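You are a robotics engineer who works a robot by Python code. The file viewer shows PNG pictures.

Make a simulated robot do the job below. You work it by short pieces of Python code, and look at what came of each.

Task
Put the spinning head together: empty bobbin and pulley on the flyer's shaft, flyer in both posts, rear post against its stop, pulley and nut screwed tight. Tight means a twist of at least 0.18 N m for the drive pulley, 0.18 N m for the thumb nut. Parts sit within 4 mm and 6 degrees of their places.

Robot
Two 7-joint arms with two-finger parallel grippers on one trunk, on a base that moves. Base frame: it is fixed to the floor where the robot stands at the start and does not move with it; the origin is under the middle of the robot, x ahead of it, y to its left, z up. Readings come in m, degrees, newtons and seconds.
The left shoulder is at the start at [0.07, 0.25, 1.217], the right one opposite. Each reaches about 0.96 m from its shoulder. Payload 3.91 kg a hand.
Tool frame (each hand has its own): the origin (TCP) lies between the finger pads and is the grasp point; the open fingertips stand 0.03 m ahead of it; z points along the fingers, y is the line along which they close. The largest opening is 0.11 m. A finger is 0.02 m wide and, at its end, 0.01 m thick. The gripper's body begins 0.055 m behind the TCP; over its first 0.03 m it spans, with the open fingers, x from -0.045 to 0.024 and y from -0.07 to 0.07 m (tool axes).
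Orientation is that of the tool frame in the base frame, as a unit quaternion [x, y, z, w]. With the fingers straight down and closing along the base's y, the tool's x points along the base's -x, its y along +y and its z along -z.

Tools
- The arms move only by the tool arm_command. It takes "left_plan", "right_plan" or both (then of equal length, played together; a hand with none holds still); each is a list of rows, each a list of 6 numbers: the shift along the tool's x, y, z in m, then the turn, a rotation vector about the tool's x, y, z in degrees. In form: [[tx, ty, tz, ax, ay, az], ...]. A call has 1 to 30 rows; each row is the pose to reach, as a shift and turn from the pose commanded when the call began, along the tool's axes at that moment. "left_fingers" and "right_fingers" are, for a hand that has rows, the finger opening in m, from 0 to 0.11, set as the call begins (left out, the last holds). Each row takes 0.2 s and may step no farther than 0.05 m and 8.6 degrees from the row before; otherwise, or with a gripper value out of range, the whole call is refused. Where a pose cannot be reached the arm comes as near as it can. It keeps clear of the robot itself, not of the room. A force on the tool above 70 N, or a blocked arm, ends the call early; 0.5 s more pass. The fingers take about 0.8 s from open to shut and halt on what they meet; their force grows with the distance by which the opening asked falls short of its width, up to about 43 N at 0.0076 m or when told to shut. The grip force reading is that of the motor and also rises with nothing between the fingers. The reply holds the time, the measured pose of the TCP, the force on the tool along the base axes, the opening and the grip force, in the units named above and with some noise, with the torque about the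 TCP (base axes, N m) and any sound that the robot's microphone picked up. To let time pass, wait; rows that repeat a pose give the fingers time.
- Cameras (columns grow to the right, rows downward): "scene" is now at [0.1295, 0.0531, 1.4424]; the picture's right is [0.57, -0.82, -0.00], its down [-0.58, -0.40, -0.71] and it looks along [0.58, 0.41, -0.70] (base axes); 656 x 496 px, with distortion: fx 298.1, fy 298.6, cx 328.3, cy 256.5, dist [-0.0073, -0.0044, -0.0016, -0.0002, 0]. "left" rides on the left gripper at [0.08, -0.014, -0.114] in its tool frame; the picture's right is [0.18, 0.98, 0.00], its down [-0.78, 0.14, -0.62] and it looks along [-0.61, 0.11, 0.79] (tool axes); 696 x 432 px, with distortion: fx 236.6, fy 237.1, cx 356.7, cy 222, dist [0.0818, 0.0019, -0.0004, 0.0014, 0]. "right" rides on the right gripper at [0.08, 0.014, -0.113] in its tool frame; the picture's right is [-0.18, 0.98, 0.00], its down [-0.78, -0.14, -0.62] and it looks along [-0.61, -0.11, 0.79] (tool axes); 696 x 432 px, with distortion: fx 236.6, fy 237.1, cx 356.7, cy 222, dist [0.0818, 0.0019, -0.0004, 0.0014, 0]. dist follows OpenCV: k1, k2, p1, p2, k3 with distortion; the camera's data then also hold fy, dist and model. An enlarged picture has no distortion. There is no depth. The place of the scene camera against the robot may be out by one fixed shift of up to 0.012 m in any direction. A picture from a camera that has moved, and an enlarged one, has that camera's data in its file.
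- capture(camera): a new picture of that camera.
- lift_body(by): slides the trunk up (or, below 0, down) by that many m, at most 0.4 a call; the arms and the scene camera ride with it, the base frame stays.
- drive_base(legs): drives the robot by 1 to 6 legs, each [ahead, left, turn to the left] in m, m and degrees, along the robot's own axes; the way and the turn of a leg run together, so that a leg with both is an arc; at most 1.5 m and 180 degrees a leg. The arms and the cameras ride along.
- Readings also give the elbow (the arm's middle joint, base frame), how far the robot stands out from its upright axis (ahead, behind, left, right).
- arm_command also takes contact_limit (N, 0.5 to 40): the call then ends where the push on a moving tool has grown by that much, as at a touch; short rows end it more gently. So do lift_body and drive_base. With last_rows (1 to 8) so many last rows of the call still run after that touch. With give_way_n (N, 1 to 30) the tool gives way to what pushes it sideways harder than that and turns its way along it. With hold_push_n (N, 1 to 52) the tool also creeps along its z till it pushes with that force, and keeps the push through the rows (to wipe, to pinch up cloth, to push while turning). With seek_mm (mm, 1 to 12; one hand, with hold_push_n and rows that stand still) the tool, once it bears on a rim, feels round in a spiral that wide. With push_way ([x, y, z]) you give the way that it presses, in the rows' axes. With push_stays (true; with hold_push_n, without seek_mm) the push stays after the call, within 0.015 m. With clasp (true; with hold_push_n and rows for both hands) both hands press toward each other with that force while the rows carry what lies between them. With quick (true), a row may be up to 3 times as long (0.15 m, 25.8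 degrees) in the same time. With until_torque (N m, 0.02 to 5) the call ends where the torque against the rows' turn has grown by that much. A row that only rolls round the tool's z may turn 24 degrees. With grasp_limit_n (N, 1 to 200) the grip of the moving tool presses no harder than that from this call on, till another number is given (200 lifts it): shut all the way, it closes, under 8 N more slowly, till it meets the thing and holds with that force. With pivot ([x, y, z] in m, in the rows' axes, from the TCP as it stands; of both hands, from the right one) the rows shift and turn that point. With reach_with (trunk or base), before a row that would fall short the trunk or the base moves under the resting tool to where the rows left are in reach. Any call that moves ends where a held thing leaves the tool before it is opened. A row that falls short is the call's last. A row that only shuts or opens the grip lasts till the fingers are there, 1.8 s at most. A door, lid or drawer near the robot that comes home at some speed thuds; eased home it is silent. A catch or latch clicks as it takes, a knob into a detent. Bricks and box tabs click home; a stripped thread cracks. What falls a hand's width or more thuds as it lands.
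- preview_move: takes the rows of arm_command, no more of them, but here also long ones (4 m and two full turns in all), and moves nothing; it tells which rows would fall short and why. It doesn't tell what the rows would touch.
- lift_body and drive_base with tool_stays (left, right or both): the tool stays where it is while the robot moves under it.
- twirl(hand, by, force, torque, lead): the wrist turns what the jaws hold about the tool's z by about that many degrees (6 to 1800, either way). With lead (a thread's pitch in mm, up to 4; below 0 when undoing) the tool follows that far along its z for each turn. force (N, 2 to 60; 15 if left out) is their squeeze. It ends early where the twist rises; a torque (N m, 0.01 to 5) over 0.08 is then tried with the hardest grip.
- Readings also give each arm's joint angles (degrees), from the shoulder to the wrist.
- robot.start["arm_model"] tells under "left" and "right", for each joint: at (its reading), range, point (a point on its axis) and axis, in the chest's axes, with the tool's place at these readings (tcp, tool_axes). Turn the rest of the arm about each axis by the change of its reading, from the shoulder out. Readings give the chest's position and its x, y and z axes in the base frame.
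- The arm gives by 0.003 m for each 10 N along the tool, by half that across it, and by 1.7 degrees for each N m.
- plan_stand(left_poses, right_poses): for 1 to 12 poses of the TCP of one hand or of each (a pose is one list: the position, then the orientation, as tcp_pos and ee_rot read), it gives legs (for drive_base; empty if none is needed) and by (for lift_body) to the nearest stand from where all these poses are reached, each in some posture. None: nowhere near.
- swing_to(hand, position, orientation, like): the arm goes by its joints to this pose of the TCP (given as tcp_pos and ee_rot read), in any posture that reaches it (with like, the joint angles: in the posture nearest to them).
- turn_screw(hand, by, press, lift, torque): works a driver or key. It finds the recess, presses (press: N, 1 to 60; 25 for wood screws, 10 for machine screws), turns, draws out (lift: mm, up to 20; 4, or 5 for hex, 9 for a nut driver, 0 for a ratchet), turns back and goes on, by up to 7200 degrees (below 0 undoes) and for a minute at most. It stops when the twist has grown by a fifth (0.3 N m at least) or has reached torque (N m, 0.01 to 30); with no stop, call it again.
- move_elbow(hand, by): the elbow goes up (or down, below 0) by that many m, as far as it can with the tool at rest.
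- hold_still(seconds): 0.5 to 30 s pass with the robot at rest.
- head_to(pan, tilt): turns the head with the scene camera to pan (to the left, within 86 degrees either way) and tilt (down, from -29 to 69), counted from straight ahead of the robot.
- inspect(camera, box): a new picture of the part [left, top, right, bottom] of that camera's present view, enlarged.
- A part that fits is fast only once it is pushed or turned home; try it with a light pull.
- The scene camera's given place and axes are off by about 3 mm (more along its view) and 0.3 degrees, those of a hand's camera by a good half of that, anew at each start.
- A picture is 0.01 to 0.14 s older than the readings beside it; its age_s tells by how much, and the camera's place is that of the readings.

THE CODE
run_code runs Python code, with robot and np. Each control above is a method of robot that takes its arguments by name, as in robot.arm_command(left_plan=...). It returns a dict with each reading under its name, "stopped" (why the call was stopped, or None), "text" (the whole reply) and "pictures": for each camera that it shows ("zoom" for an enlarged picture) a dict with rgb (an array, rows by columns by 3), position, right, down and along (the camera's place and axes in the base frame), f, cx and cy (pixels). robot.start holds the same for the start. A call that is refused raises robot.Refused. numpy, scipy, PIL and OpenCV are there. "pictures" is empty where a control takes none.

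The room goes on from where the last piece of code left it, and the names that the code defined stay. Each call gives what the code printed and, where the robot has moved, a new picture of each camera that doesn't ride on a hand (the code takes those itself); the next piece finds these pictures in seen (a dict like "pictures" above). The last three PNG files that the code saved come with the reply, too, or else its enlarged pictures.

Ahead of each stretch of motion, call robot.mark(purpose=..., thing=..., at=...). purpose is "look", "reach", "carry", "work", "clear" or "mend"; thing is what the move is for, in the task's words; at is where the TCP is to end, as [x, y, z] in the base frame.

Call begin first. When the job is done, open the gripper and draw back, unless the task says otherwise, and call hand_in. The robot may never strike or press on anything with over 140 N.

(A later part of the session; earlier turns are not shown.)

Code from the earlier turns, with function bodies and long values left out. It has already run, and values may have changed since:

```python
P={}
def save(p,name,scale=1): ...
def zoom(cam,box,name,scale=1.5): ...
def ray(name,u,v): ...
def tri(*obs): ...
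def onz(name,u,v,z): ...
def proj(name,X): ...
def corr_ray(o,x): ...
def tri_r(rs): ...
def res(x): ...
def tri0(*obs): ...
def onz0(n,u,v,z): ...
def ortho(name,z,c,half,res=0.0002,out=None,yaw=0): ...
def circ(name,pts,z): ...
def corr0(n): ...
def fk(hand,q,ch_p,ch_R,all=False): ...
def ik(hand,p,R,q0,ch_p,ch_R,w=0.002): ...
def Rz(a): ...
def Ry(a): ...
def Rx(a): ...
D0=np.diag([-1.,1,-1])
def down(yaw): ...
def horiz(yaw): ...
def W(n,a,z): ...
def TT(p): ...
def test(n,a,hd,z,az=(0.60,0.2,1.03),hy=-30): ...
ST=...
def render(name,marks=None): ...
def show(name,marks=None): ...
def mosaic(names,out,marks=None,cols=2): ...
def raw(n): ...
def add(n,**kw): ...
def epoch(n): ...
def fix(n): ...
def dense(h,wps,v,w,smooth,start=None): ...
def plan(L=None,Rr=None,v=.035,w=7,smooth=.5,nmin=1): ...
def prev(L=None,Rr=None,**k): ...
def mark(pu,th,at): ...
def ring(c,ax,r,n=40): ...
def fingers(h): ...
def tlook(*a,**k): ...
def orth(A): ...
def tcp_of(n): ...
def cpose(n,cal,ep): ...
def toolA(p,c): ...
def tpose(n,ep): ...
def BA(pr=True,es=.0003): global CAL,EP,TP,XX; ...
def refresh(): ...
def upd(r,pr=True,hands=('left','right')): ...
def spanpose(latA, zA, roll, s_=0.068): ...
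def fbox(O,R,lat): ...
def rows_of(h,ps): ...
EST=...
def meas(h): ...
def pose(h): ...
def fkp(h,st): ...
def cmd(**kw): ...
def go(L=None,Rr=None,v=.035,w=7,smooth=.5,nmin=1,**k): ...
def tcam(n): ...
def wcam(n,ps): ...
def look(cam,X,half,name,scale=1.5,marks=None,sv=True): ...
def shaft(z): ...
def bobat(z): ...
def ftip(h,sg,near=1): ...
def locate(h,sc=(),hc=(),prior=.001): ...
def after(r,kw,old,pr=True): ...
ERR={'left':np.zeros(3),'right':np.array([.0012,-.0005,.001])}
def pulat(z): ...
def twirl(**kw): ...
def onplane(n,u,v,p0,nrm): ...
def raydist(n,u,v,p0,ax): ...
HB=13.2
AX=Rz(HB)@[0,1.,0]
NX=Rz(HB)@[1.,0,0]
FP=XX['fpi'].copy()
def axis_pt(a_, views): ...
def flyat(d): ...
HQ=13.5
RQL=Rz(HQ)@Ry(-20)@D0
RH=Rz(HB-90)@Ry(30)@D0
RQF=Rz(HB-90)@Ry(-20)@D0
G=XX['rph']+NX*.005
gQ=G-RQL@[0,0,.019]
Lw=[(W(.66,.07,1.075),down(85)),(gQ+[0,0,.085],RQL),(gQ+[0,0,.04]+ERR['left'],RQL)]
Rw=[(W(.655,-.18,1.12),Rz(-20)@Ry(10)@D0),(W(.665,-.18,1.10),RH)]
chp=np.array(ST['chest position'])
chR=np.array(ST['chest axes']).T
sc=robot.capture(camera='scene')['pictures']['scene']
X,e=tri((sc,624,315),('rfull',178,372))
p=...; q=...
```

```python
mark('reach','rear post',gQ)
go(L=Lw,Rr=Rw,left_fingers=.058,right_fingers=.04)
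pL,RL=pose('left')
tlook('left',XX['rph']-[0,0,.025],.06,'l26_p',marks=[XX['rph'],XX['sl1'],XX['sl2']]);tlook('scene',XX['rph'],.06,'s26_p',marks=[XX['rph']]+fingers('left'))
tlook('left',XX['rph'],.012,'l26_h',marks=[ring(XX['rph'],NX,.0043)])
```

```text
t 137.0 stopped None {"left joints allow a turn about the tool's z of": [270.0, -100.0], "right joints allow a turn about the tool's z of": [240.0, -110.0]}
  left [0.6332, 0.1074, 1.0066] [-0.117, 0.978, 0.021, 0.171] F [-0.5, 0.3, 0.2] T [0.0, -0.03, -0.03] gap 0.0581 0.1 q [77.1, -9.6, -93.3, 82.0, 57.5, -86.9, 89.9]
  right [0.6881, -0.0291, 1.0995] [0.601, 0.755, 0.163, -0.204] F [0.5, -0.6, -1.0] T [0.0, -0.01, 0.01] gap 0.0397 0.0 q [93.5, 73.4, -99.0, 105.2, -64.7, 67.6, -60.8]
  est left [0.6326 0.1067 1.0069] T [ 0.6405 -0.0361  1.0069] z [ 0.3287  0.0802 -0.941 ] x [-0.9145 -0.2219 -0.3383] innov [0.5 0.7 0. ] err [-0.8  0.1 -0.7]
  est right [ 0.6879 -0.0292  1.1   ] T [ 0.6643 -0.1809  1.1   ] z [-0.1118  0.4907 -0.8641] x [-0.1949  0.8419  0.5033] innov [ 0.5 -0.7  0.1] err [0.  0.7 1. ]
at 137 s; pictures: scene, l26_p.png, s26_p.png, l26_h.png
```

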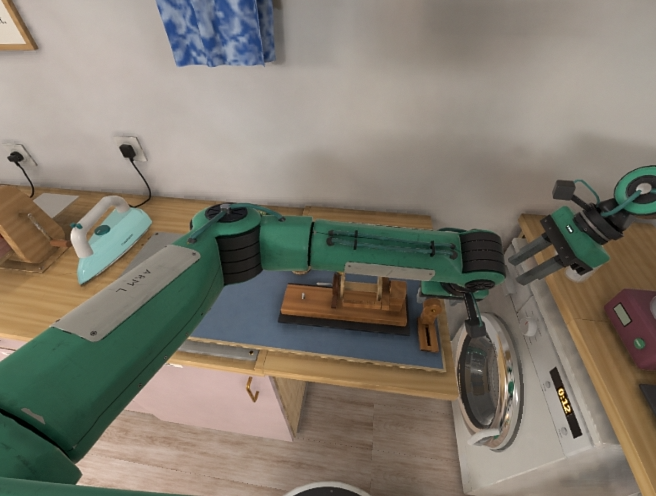

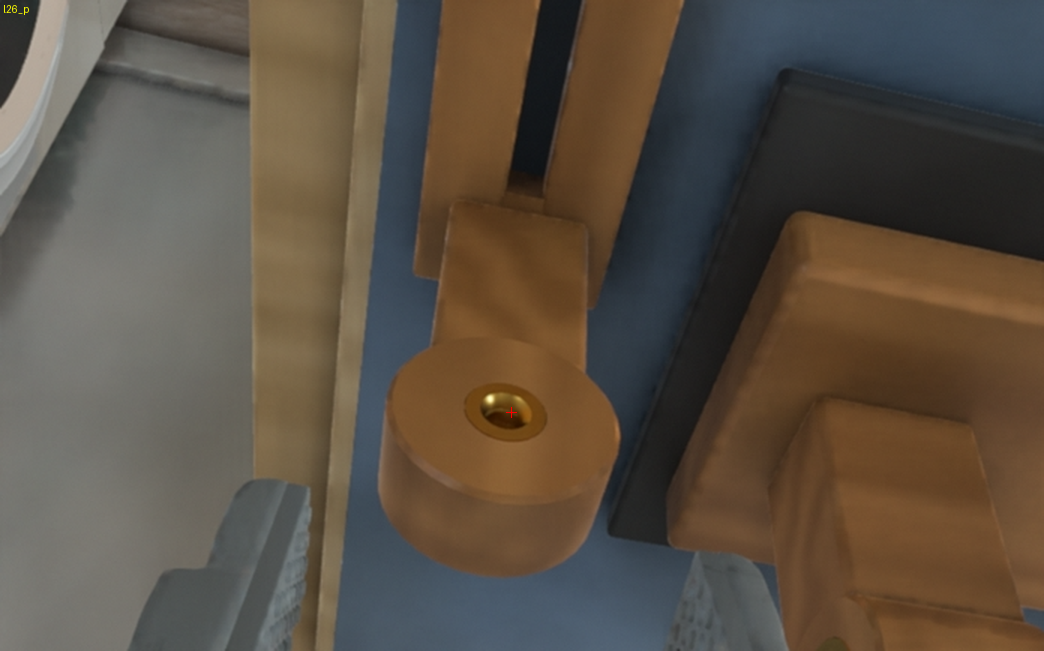

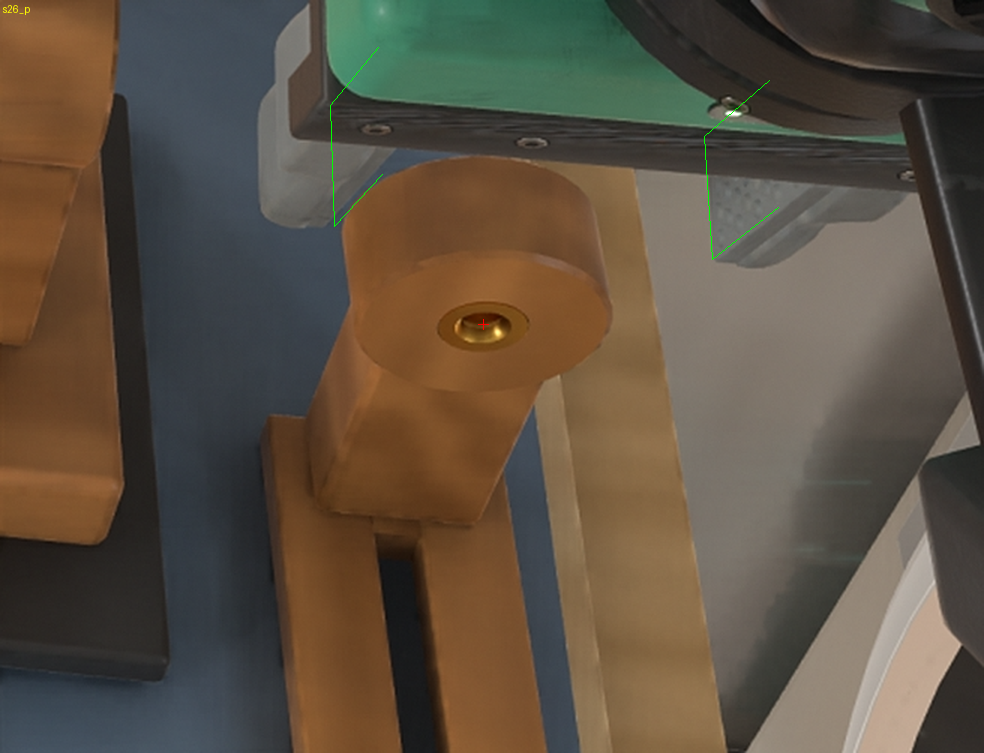

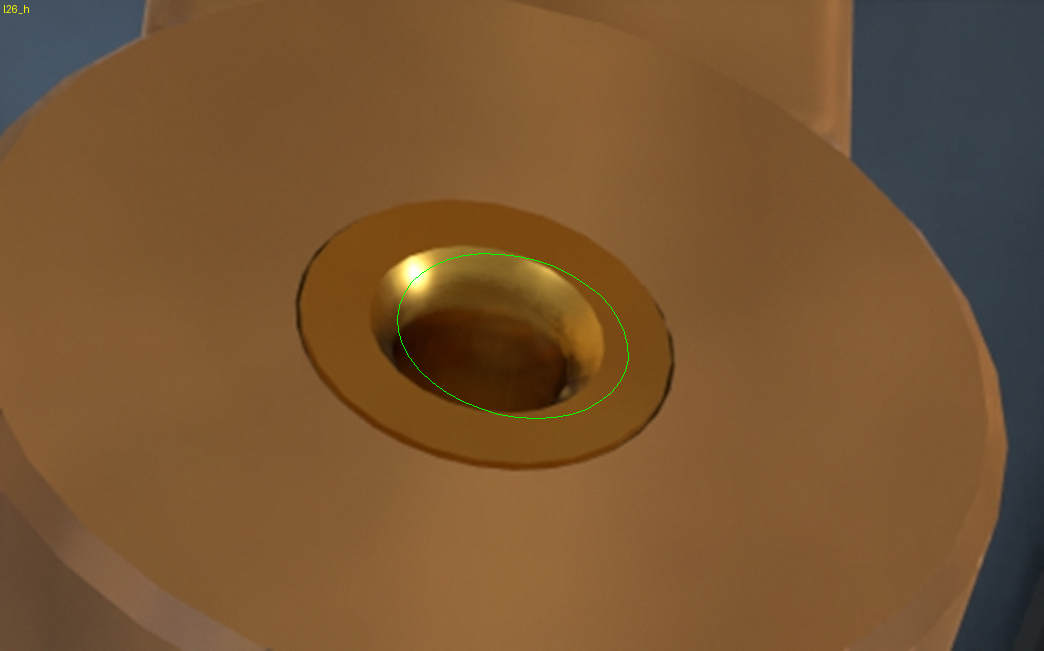

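```python
locate('left',[('s26_p',ftip('left',-1),(716,260))],[('l26_h',XX['rph'],(486,331))])
for a,b in[((442,2),(414,272)),((682,2),(595,308)),((539,2),(505,191)),((583,2),(544,198))]:
    d=onz('l26_p',*b,.8897)-onz('l26_p',*a,.8897);print(np.degrees(np.arctan2(d[1],d[0])))
mark('reach','rear post',gQ)
go(L=[(gQ+ERR['left']*.5,RQL)],v=.012)
pL,RL=pose('left');print('G in tool',RL.T@(G-pL))
tlook('left',XX['rph']-[0,0,.02],.06,'l27_p',scale=1,sv=False);tlook('scene',XX['rph']-[.02,0,.03],.06,'s27_p',scale=1,sv=False)
mosaic(['l27_p','s27_p'],'m1',marks=[XX['rph'],XX['sl1'],XX['sl2']])
```

```text
locate left [0.6319 0.1074 1.0072] [-0.6  0.7  0.4]
13.958221446843543
13.681071424806467
13.646118580525313
14.470614280362401
t 138.4 stopped None {"left joints allow a turn about the tool's z of": [270.0, -100.0]}
  left [0.6345, 0.1062, 0.966] [-0.113, 0.978, 0.022, 0.174] F [0.1, 0.3, -0.2] T [0.01, -0.02, -0.01] gap 0.0581 0.1 q [73.8, -10.1, -95.8, 79.5, 54.3, -83.9, 89.5]
  right [0.6883, -0.029, 1.0995] [0.601, 0.756, 0.162, -0.203] F [-0.3, -0.3, -0.1] T [-0.05, 0.01, 0.01] gap 0.0397 0.1 q [93.5, 73.4, -99.0, 105.2, -64.7, 67.6, -60.9]
  est left [0.634  0.106  0.9663] T [ 0.6417 -0.0371  0.9663] z [ 0.3355  0.0814 -0.9385] x [-0.9138 -0.214  -0.3453] innov [ 0.1 -0.9 -0.2] err [-0.  -0.4 -1.4]
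  est right [ 0.688  -0.0292  1.1001] T [ 0.6644 -0.1809  1.1001] z [-0.1119  0.49   -0.8645] x [-0.1956  0.8421  0.5026] innov [ 0.5 -0.3  0.1] err [0.  0.7 1. ]
G in tool [-0.0002  0.0007  0.0176]
m1 cell 700 520
at 138 s; pictures: scene, m1.png
```

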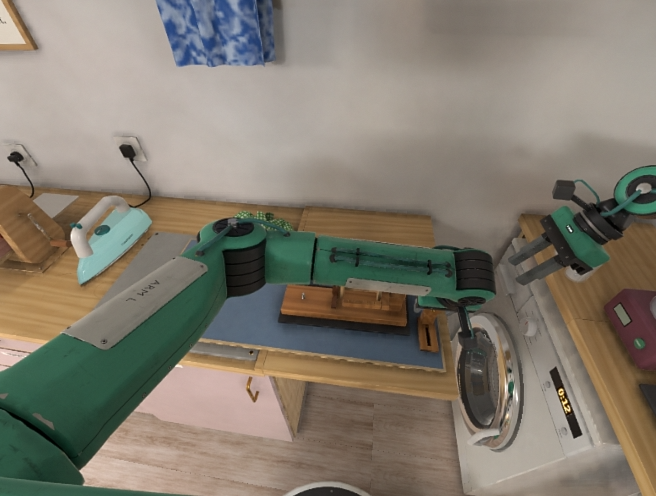

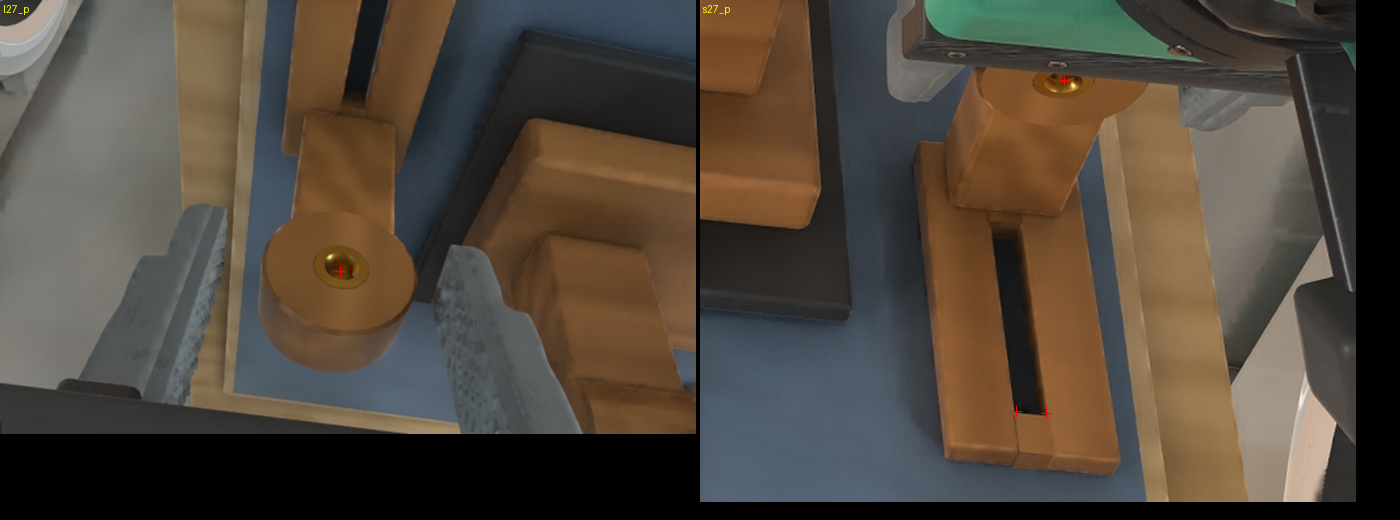

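```python
mark('reach','rear post',gQ)
cmd(left_plan=[[0]*6],left_fingers=0.0)
pL,RL=pose('left')
tlook('left',XX['rph']-[0,0,.02],.06,'l28_p',scale=1,sv=False)
ht=RL.T@(XX['rph']-pL);ht[1]=0;ht[0]+=.0008
yv=RL[:,1];fv=np.cross(yv,[0,0,1.]);fv/=np.linalg.norm(fv);RPt=RL.T@np.c_[fv,np.cross([0,0,1.],fv),[0,0,1.]]
print(ht,RPt)
RQF=Rz(HB-90)@RPt.T
STUD=XX['stud'].copy()
def postat(back,dz):
    # rear face 'back' m in front of the stud, foot dz over the board
    return np.r_[(STUD-AX*back)[:2],FP[2]+dz]-RQF@ht
Lw=[(pL+[0,0,.15],RL),(W(.63,.12,1.125),Rz(-32)@RPt.T),(postat(-.010,.125),RQF),(postat(-.008,.045),RQF),(postat(.012,.029)+ERR['left'],RQF)]
CORE=FP+AX*(.145-.0638)+[0,0,-.003];gH=CORE-RH@[0,0,.016]
Rw=[(W(.667,.05,1.10),RH),(gH+[0,0,.06]-AX*.015,RH)]
kl=plan(L=Lw,v=.032,w=7);kr=plan(Rr=Rw,v=.03);nl,nr=len(kl['left_plan']),len(kr['right_plan']);print(nl,nr)
kw=dict(left_plan=kl['left_plan'],right_plan=[[0]*6]*(nl-nr)+kr['right_plan'])
t=robot.preview_move(**kw)['text'];print(t)
pR,RR=pose('right')
for a,b in list(zip(kw['left_plan'],kw['right_plan']))[::2]:print(TT(pL+RL@np.array(a[:3])).round(3),TT(pR+RR@np.array(b[:3])).round(3))
def postmarks():
    p,R=pose('left');o=p+R@ht;Q=R@RPt
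    return [o,np.array([o+Q@[x,y,-.0602] for x,y in[(.0187,-.02),(.0187,.02),(-.0655,.02),(-.0655,-.02),(.0187,-.02)]]),np.array([o+Q@[x,y,-.0602] for x,y in[(-.0028,-.0038),(-.0028,.0038),(-.055,.0038),(-.055,-.0038),(-.0028,-.0038)]])]
if 'every row' in t and .03<ST['left_finger_gap']<.042:
    mark('carry','rear post',postat(.012,0))
    cmd(**kw)
    tlook('left',STUD+[0,0,.03],.06,'l29_p',marks=postmarks()+[STUD]);tlook('scene',STUD+[0,0,.025],.06,'s29_p',marks=postmarks()+[STUD]);tlook('right',CORE+AX*.03,.08,'r29_w',marks=[CORE,np.array([FP,FP+AX*.1646])])
```

```text
t 139.4 stopped None {'left_mean force': [-0.19, 0.15, 0.24], 'right_mean force': [-0.15, -0.14, 0.15], "left joints allow a turn about the tool's z of": [270.0, -100.0]}
  left [0.6348, 0.1066, 0.9673] [-0.113, 0.978, 0.022, 0.172] F [-0.2, 0.6, 1.2] T [0.02, -0.03, -0.02] gap 0.039 43.3 q [73.9, -10.1, -95.6, 79.4, 54.5, -84.1, 89.3]
  right [0.6883, -0.029, 1.0995] [0.601, 0.756, 0.162, -0.203] F [0.7, -0.2, 0.8] T [0.02, -0.02, -0.02] gap 0.0397 0.2 q [93.5, 73.4, -99.0, 105.2, -64.6, 67.6, -60.9]
  est left [0.6347 0.1066 0.9679] T [ 0.6425 -0.0367  0.9679] z [ 0.3329  0.0827 -0.9393] x [-0.9149 -0.2131 -0.343 ] innov [ 0.1  0.3 -0.3] err [0.5 0.2 0.1]
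  est right [ 0.6881 -0.0293  1.1001] T [ 0.6645 -0.181   1.1001] z [-0.1119  0.4896 -0.8647] x [-0.196   0.8422  0.5022] innov [ 0.4 -0.2  0.1] err [0.  0.7 1. ]
[0.0066 0.     0.017 ] [[-0.9393  0.0016 -0.343 ]
 [-0.      1.      0.0047]
 [ 0.343   0.0044 -0.9393]]
22 12
every row is in reach
[ 0.643 -0.037  0.985] [ 0.664 -0.181  1.1  ]
[ 0.643 -0.037  1.049] [ 0.664 -0.181  1.1  ]
[ 0.642 -0.033  1.109] [ 0.664 -0.181  1.1  ]
[0.639 0.008 1.12 ] [ 0.664 -0.181  1.1  ]
[0.635 0.056 1.122] [ 0.664 -0.181  1.1  ]
[0.631 0.104 1.124] [ 0.665 -0.165  1.1  ]
[0.638 0.152 1.124] [ 0.665 -0.107  1.1  ]
[0.65  0.2   1.124] [ 0.666 -0.048  1.1  ]
[0.661 0.248 1.123] [0.667 0.01  1.1  ]
[0.668 0.272 1.092] [0.667 0.065 1.089]
[0.668 0.259 1.034] [0.669 0.114 1.056]
t 145.1 stopped None {"left joints allow a turn about the tool's z of": [140.0, -200.0], "right joints allow a turn about the tool's z of": [230.0, -140.0]}
  left [0.5944, 0.3937, 1.0233] [0.61, 0.773, -0.106, 0.138] F [-0.7, -0.1, -0.6] T [0.02, 0.01, 0.0] gap 0.039 43.2 q [74.3, 35.3, -83.3, 101.0, 86.5, -72.3, -30.1]
  right [0.6244, 0.2681, 1.0496] [0.601, 0.757, 0.16, -0.203] F [-0.6, -0.5, 0.5] T [0.02, 0.0, 0.0] gap 0.0397 0.0 q [91.4, 37.3, -104.1, 105.4, -80.9, 48.8, -23.5]
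  est left [0.5942 0.3939 1.0244] T [0.6667 0.2525 1.0244] z [ 0.0832 -0.3321 -0.9396] x [-0.2173  0.9141 -0.3424] innov [-1.5 -0.3 -2.3] err [-1.1  0.6 -1.6]
  est right [0.6246 0.2686 1.0508] T [0.6685 0.1235 1.0508] z [-0.115   0.4851 -0.8669] x [-0.1958  0.8445  0.4985] innov [-0.1  0.4 -2.5] err [-0.7  1.7  1.4]
at 145 s; pictures: scene, l29_p.png, s29_p.png, r29_w.png
```

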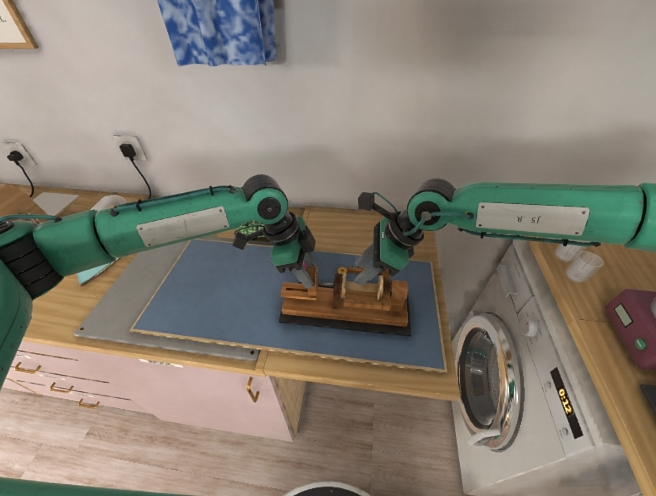

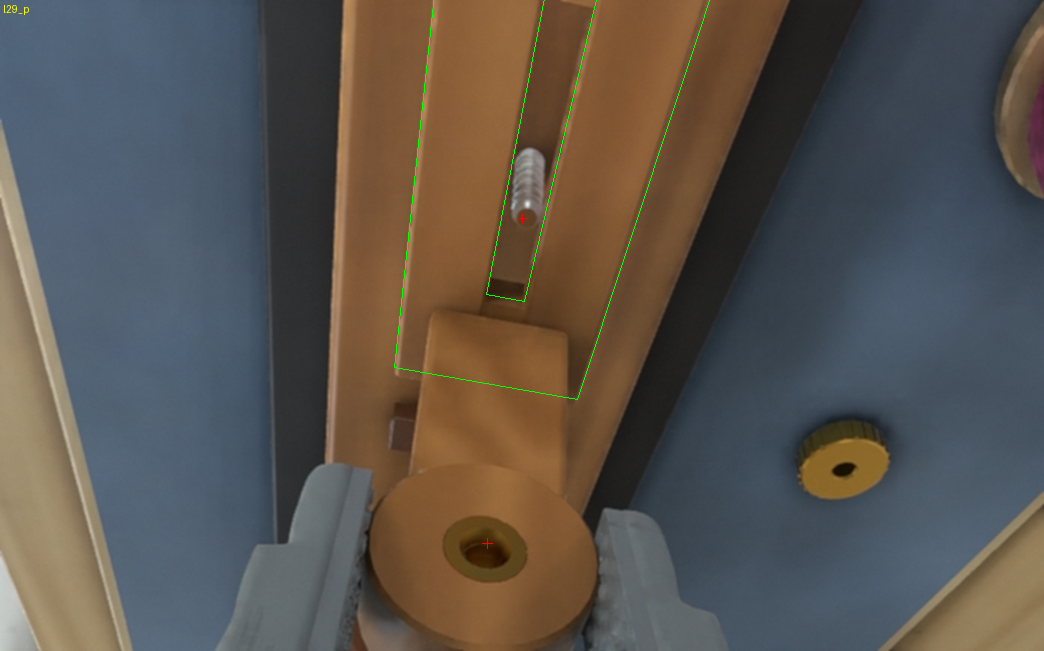

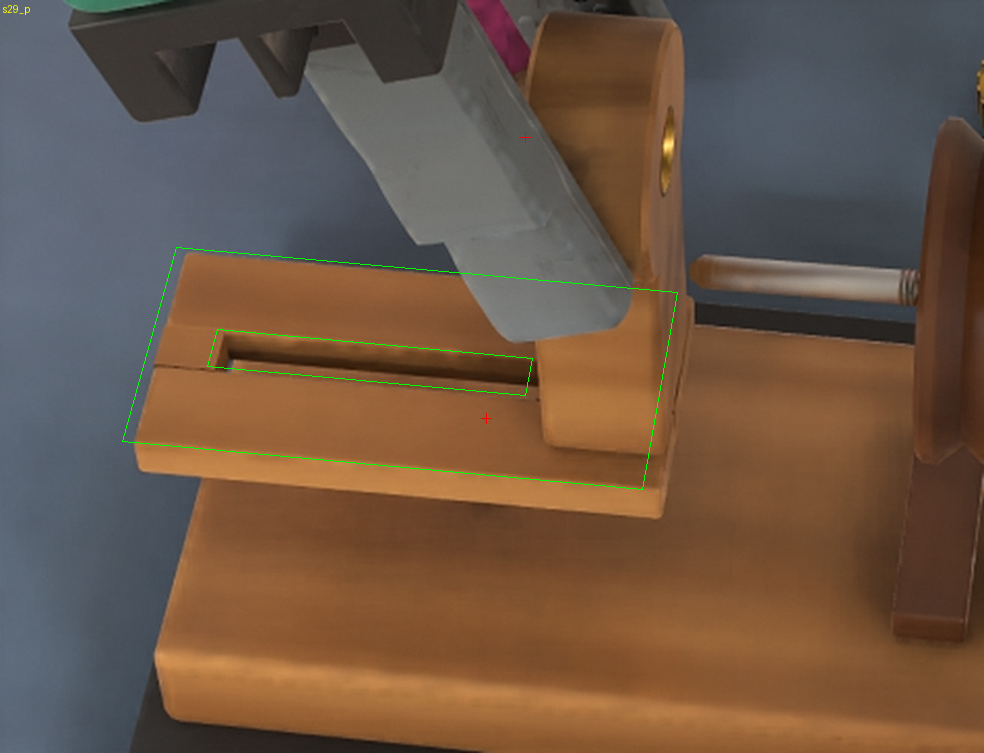

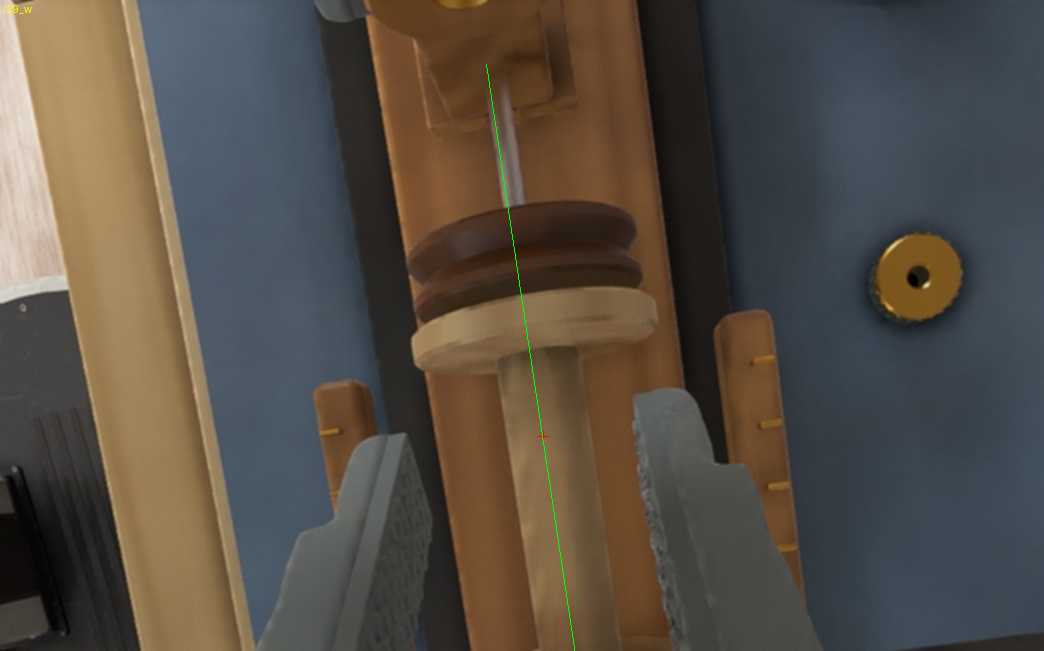

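```python
o,d=ray(tcam('l29_p'),485,549);ht=o+d*((ht-o)@d);print(ht)
locate('left',[('s29_p',ht+RPt@[.016,0,0],(668,152)),('s29_p',ht+RPt@[-.0655,.02,-.0602],(187,252))],[('l29_p',STUD,(527,217)),('l29_p',XX['nut'],(845,470))])
locate('right',[],[('r29_w',XX['nut'],(918,277))])
axis_pt(.15,[('r29_w',(492,125),(515,122)),('s29_p',(770,259),(768,293))])
pL,RL=pose('left');pR,RR=pose('right');Q=RL@RPt;print('post',TT(pL+RL@ht),Q[:,2],np.degrees(np.arctan2(Q[1,0],Q[0,0]))+90)
RQF=Rz(HB-90)@RPt.T
e=-NX*.0006
dz=[.026,.023,.020,.017,.014,.011,.008,.005,.003,.0015,.0005]
lp=rows_of('left',[(postat(.011,z)+e,RQF) for z in dz])
rp=rows_of('right',[(pR+(gH+[0,0,.001]-pR)*t,RH) for t in np.linspace(0,1,len(dz)+1)[1:]])
mark('carry','rear post',postat(.011,0))
cmd(left_plan=lp,right_plan=rp,contact_limit=4)
tlook('left',STUD+[0,0,.01],.06,'l30_p',marks=postmarks()+[STUD]);tlook('scene',STUD-AX*.04+[0,0,.025],.06,'s30_p',marks=postmarks()+[STUD,FP+AX*.1646]);tlook('right',CORE+AX*.04,.06,'r30_w',marks=[CORE,np.array([FP,FP+AX*.1646])])
```

```text
[ 0.0058 -0.0002  0.0166]
locate left [0.5947 0.3916 1.0227] [ 0.5 -2.3 -1.7]
locate right [0.6229 0.2688 1.0503] [-1.7  0.2 -0.5]
  dia [np.float64(5.39), np.float64(5.33)] off n,z 1.5 -5.1
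post [0.6665 0.2498 1.0051] [ 0.0009 -0.0005  1.    ] 13.45057309894348
t 148.0 stopped None {"left joints allow a turn about the tool's z of": [140.0, -200.0], "right joints allow a turn about the tool's z of": [200.0, -140.0]}
  left [0.5954, 0.3969, 0.9985] [0.613, 0.77, -0.111, 0.141] F [0.4, -0.8, -0.3] T [-0.01, -0.02, -0.01] gap 0.039 42.9 q [72.1, 35.4, -83.7, 99.9, 85.3, -70.4, -32.1]
  right [0.6261, 0.2803, 0.9885] [0.601, 0.757, 0.16, -0.203] F [0.8, -0.1, -0.8] T [-0.03, -0.02, 0.0] gap 0.0397 0.1 q [85.7, 34.5, -105.9, 101.2, -84.9, 44.8, -24.5]
  est left [0.5949 0.3955 0.9996] T [0.6678 0.2538 0.9996] z [ 0.0814 -0.3423 -0.936 ] x [-0.2102  0.9121 -0.3519] innov [-0.7  2.7 -0.1] err [-0.7  1.2  0.6]
  est right [0.626  0.2798 0.9889] T [0.6725 0.1341 0.9889] z [-0.1146  0.4855 -0.8667] x [-0.1964  0.8442  0.4988] innov [0.9 0.3 0.8] err [ 2.6 -0.3 -0.6]
at 148 s; pictures: scene, l30_p.png, s30_p.png, r30_w.png
```

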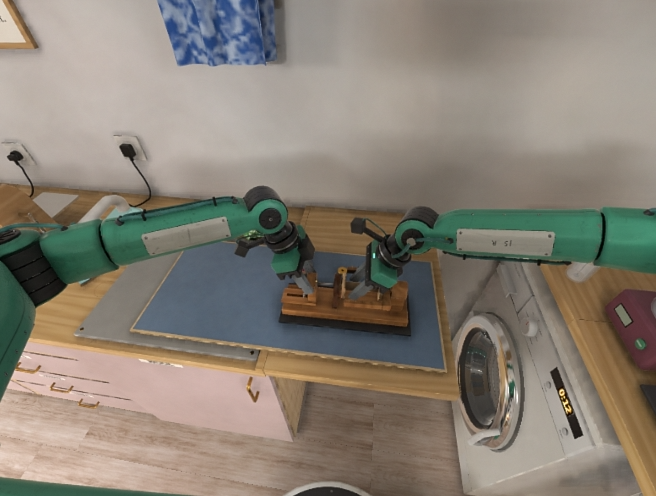

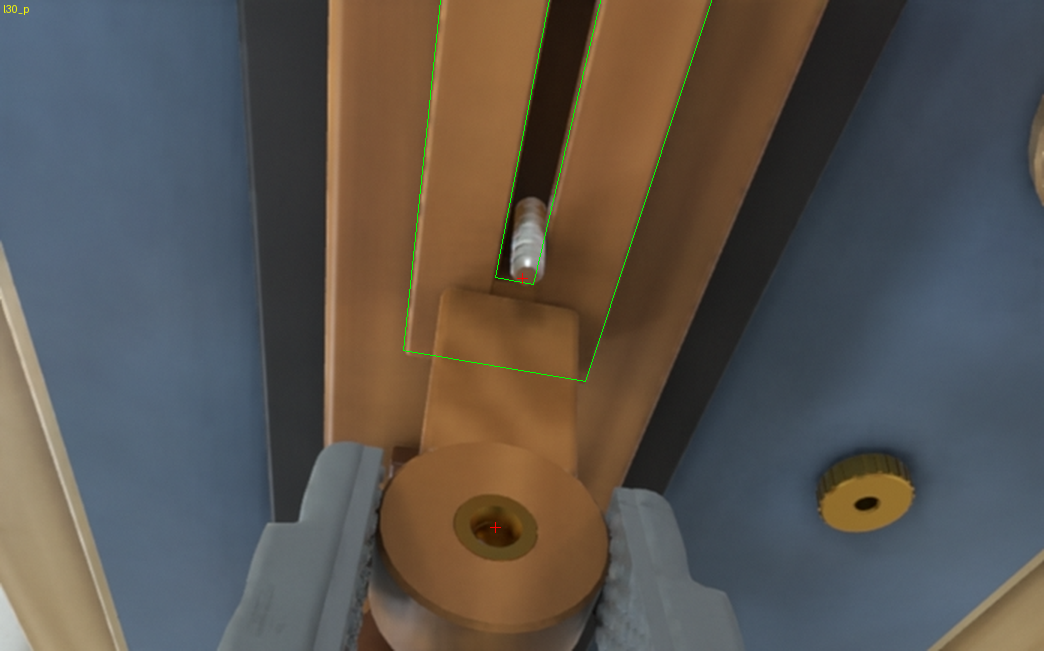

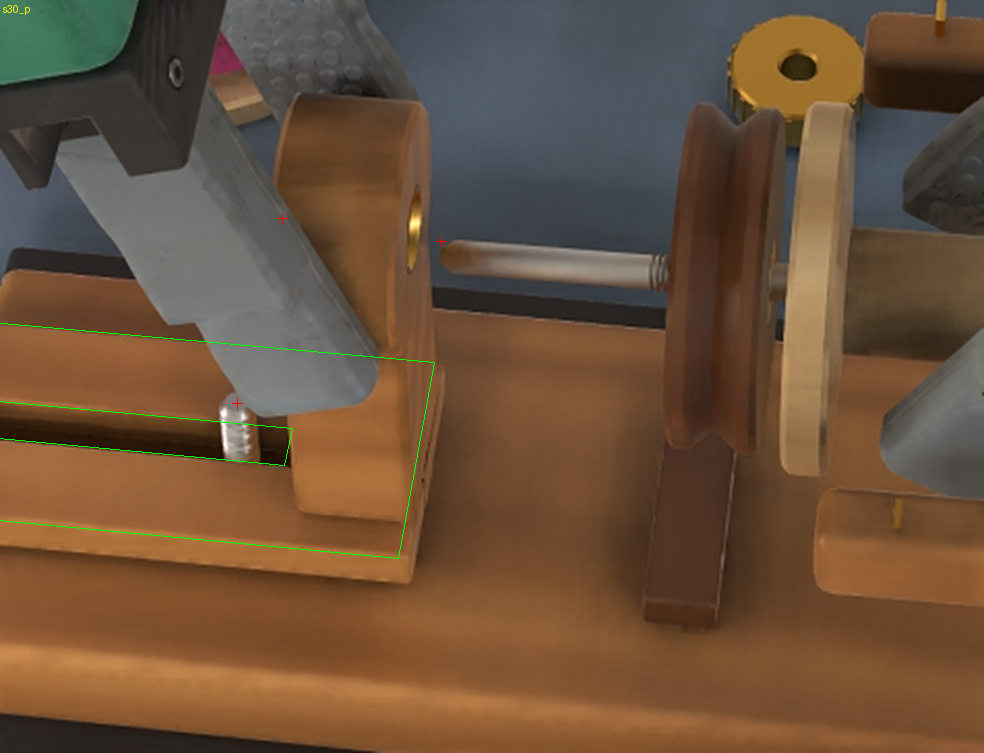

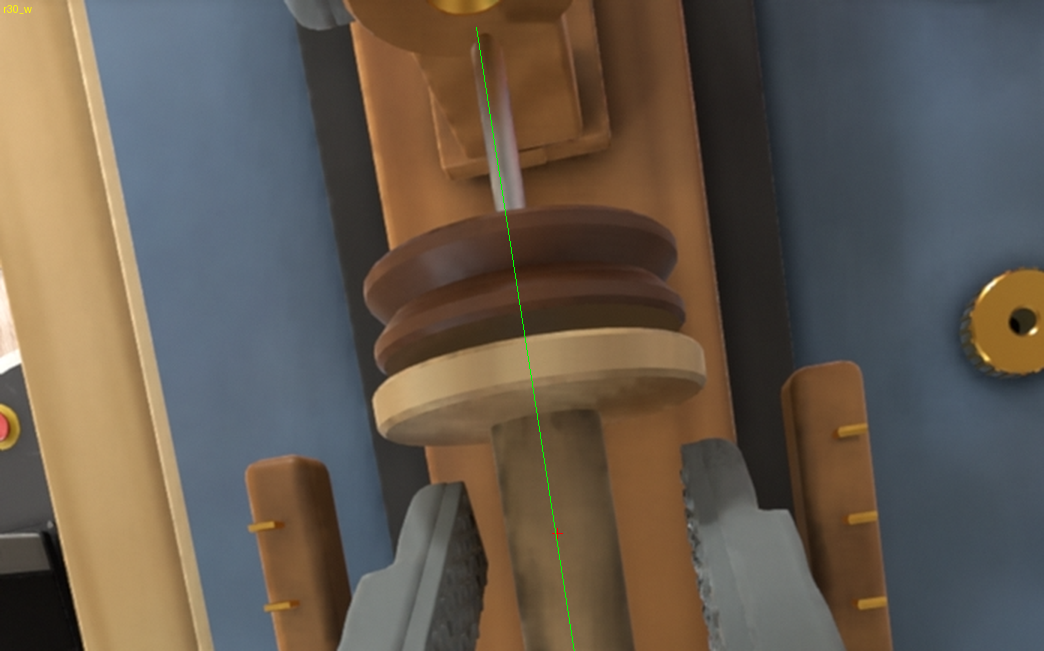

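```python
locate('left',[('s30_p',ht+RPt@[.016,0,0],(413,229))],[('l30_p',STUD,(526,275)),('l30_p',XX['nut'],(868,504))])
locate('right',[],[('r30_w',XX['nut'],(1023,321))])
c=axis_pt(.09,[('r30_w',(500,470),(607,455)),('s30_p',(900,230),(893,352))])
pR,RR=pose('right');dy=(RR.T@(c-pR))[1];print('core in tool',RR.T@(c-pR))
mark('reach','flyer',pR+RR@[0,dy,0])
cmd(right_plan=[[0,float(dy*.85),0,0,0,0]]*3,right_fingers=.016)
pR,RR=pose('right');pL,RL=pose('left');print('post hole',TT(pL+RL@(ht+RPt@[.016,0,0])))
mark('work','flyer',pR+[0,0,.004])
cmd(right_plan=rows_of('right',[(pR+[0,0,.002],None),(pR+[0,0,.004],None)]))
TN=FP+AX*.1646
tlook('scene',TN,.025,'s31_t',marks=[TN]);tlook('right',TN,.025,'r31_t',marks=[TN]);tlook('left',pL+RL@ht,.02,'l31_h')
```

```text
locate left [0.5959 0.3927 0.9981] [ 1.  -2.8 -1.6]
locate right [0.6251 0.2792 0.9884] [-0.9 -0.5 -0.5]
  dia [np.float64(19.35), np.float64(18.95)] off n,z 1.1 -3.5
core in tool [ 0.011  -0.0013  0.021 ]
t 148.8 stopped None {'left_mean force': [0.3, -0.27, -0.45], 'right_mean force': [-0.68, -0.6, -0.23], "right joints allow a turn about the tool's z of": [200.0, -140.0]}
  left [0.5954, 0.3969, 0.9986] [0.613, 0.77, -0.111, 0.141] F [0.2, 0.3, -0.6] T [0.01, -0.05, -0.02] gap 0.039 43.0 q [72.1, 35.4, -83.7, 99.9, 85.3, -70.4, -32.1]
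  right [0.625, 0.2814, 0.9899] [0.599, 0.757, 0.162, -0.202] F [-0.8, -0.6, -0.3] T [0.0, 0.02, -0.03] gap 0.0193 17.4 q [85.8, 34.5, -105.9, 101.7, -85.6, 44.5, -23.9]
  est left [0.5956 0.3936 0.9984] T [0.668  0.2518 0.9984] z [ 0.0815 -0.3423 -0.9361] x [-0.2102  0.9122 -0.3518] innov [-1.4  4.3  1.6] err [-0.7  1.2  0.6]
  est right [0.6241 0.2805 0.9898] T [0.6708 0.1353 0.9898] z [-0.1114  0.4871 -0.8662] x [-0.1993  0.843   0.4997] innov [ 2.5 -0.2 -0.3] err [2.2 1.  0.6]
post hole [0.6679 0.2354 0.981 ]
t 149.4 stopped None {"right joints allow a turn about the tool's z of": [200.0, -140.0]}
  left [0.5954, 0.3968, 0.9986] [0.613, 0.77, -0.111, 0.141] F [0.3, 0.2, 0.0] T [-0.02, -0.01, 0.03] gap 0.039 42.8 q [72.1, 35.4, -83.7, 99.9, 85.4, -70.5, -32.1]
  right [0.6243, 0.2804, 0.9926] [0.6, 0.757, 0.163, -0.203] F [-1.0, -0.2, -2.8] T [0.06, 0.05, -0.05] gap 0.0193 17.1 q [86.0, 34.7, -105.7, 101.9, -85.4, 44.6, -23.8]
  est left [0.5954 0.3942 0.9986] T [0.6679 0.2525 0.9986] z [ 0.0814 -0.3423 -0.9361] x [-0.2102  0.9122 -0.3518] innov [-1.1  3.4  1.3] err [-0.7  1.2  0.6]
  est right [0.6246 0.2799 0.9928] T [0.6711 0.1346 0.9928] z [-0.1119  0.4898 -0.8646] x [-0.1975  0.8418  0.5024] innov [ 0.1 -0.6 -0.7] err [ 2.1  0.4 -0.3]
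at 149 s; pictures: scene, s31_t.png, r31_t.png, l31_h.png
```

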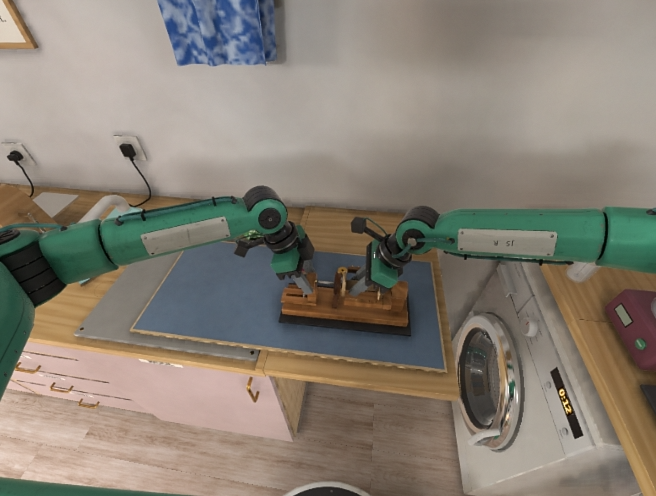

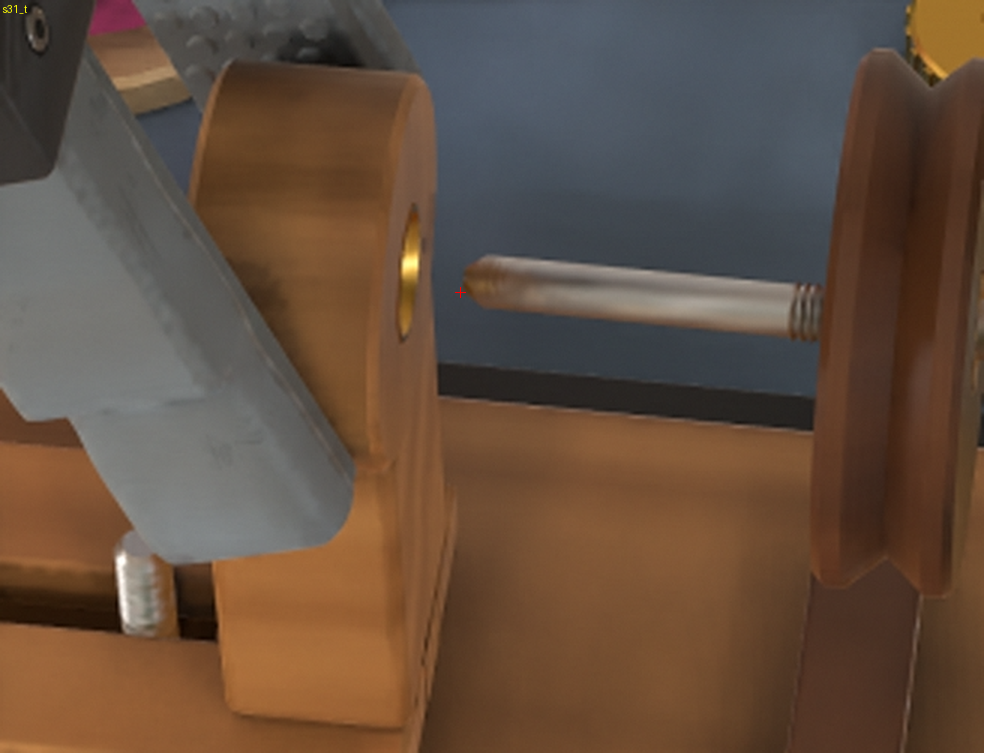

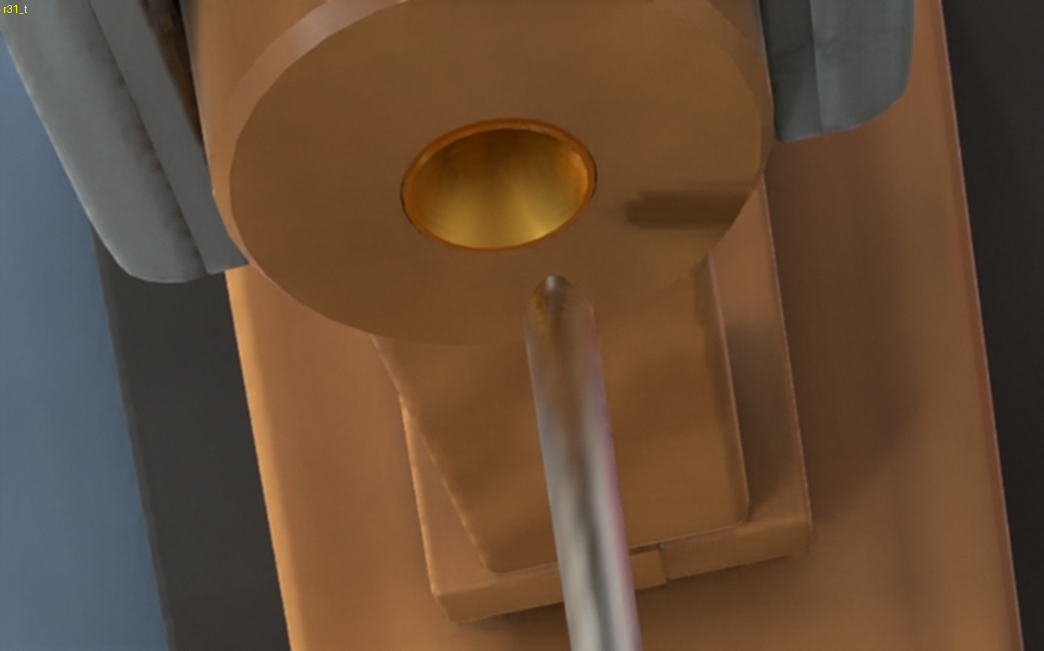

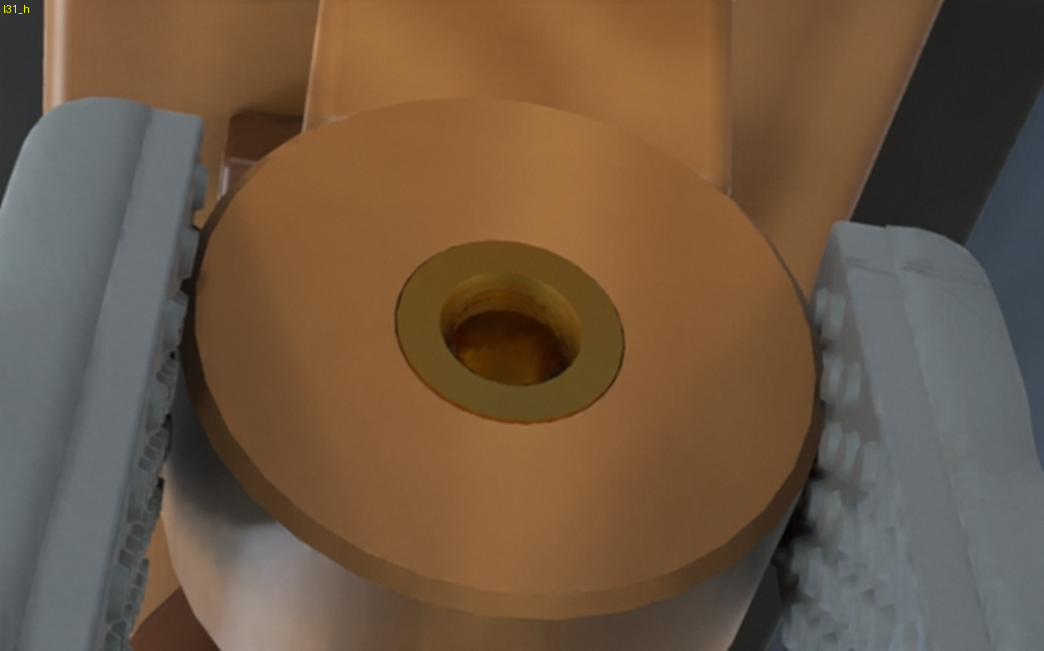

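```python
tp_,e1=tri(('s31_t',463,280),('r31_t',554,281));hp,e2=tri(('s31_t',408.5,272),('r31_t',498,184));print(TT(tp_),e1,TT(hp),e2,TT(TN))
pL,RL=pose('left');pR,RR=pose('right')
hf=ht+RPt@[.016,0,0];EST['left']=(hp-RL@hf,RL);pL,RL=pose('left')
def postf(a_,dz):return FP+AX*(a_-.0638)+[0,0,dz]-RQF@hf
dr=(TN-tp_);dr=(dr-AX*(dr@AX))*.5;print(dr)
aa=[.2315,.228,.224,.220,.215,.210,.205,.201]
mark('work','rear post',postf(.1967,0))
cmd(left_plan=rows_of('left',[(postf(a,.0007),RQF) for a in aa]),right_plan=rows_of('right',[(pR+dr*min(1,(i+1)/2),None) for i in range(len(aa))]),contact_limit=5)
pL,RL=pose('left');print('post face',TT(pL+RL@hf))
tlook('scene',TN-AX*.02-[0,0,.03],.05,'s32_t',marks=[TN]);tlook('right',TN-AX*.03,.05,'r32_t');tlook('left',pL+RL@ht-[0,0,.03],.05,'l32_h',marks=[STUD])
```

```text
[0.6705 0.2289 0.9791] [0.5823 0.5823] [0.6679 0.2339 0.9828] [0.5515 0.5515] [0.6684 0.2284 0.9792]
[-0.001  -0.0002  0.0001]
t 150.5 stopped stopped in row 3 (left hand): the force on the tool changed by as much as was asked; the commanded pose now lies on the row's line, as far along as the tool got {"left joints allow a turn about the tool's z of": [140.0, -200.0], "right joints allow a turn about the tool's z of": [200.0, -140.0], 'stopped in row 3 (left hand)': "the force on the tool changed by as much as was asked; the commanded pose now lies on the row's line, as far along as the tool got"}
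  left [0.5972, 0.3948, 0.9969] [0.614, 0.77, -0.105, 0.139] F [0.3, -0.8, 0.3] T [-0.02, -0.01, 0.0] gap 0.039 42.9 q [72.0, 34.8, -84.0, 99.7, 84.4, -70.5, -31.6]
  right [0.6241, 0.2806, 0.9927] [0.6, 0.757, 0.163, -0.202] F [-1.4, 0.4, -2.0] T [0.02, -0.01, -0.03] gap 0.0192 17.0 q [86.1, 34.7, -105.8, 101.9, -85.5, 44.8, -23.7]
  est left [0.5969 0.3913 0.997 ] T [0.6688 0.2494 0.997 ] z [ 0.0854 -0.3322 -0.9393] x [-0.2088  0.9159 -0.3429] innov [-1.3  4.7  0.5] err [0. 0. 0.]
  est right [0.6248 0.2795 0.9928] T [0.6712 0.1342 0.9928] z [-0.1103  0.4884 -0.8656] x [-0.1976  0.8428  0.5007] innov [-0.5  1.1  0.4] err [0. 0. 0.]
post face [0.6688 0.2331 0.9795]
at 150 s; pictures: scene, s32_t.png, r32_t.png, l32_h.png
```

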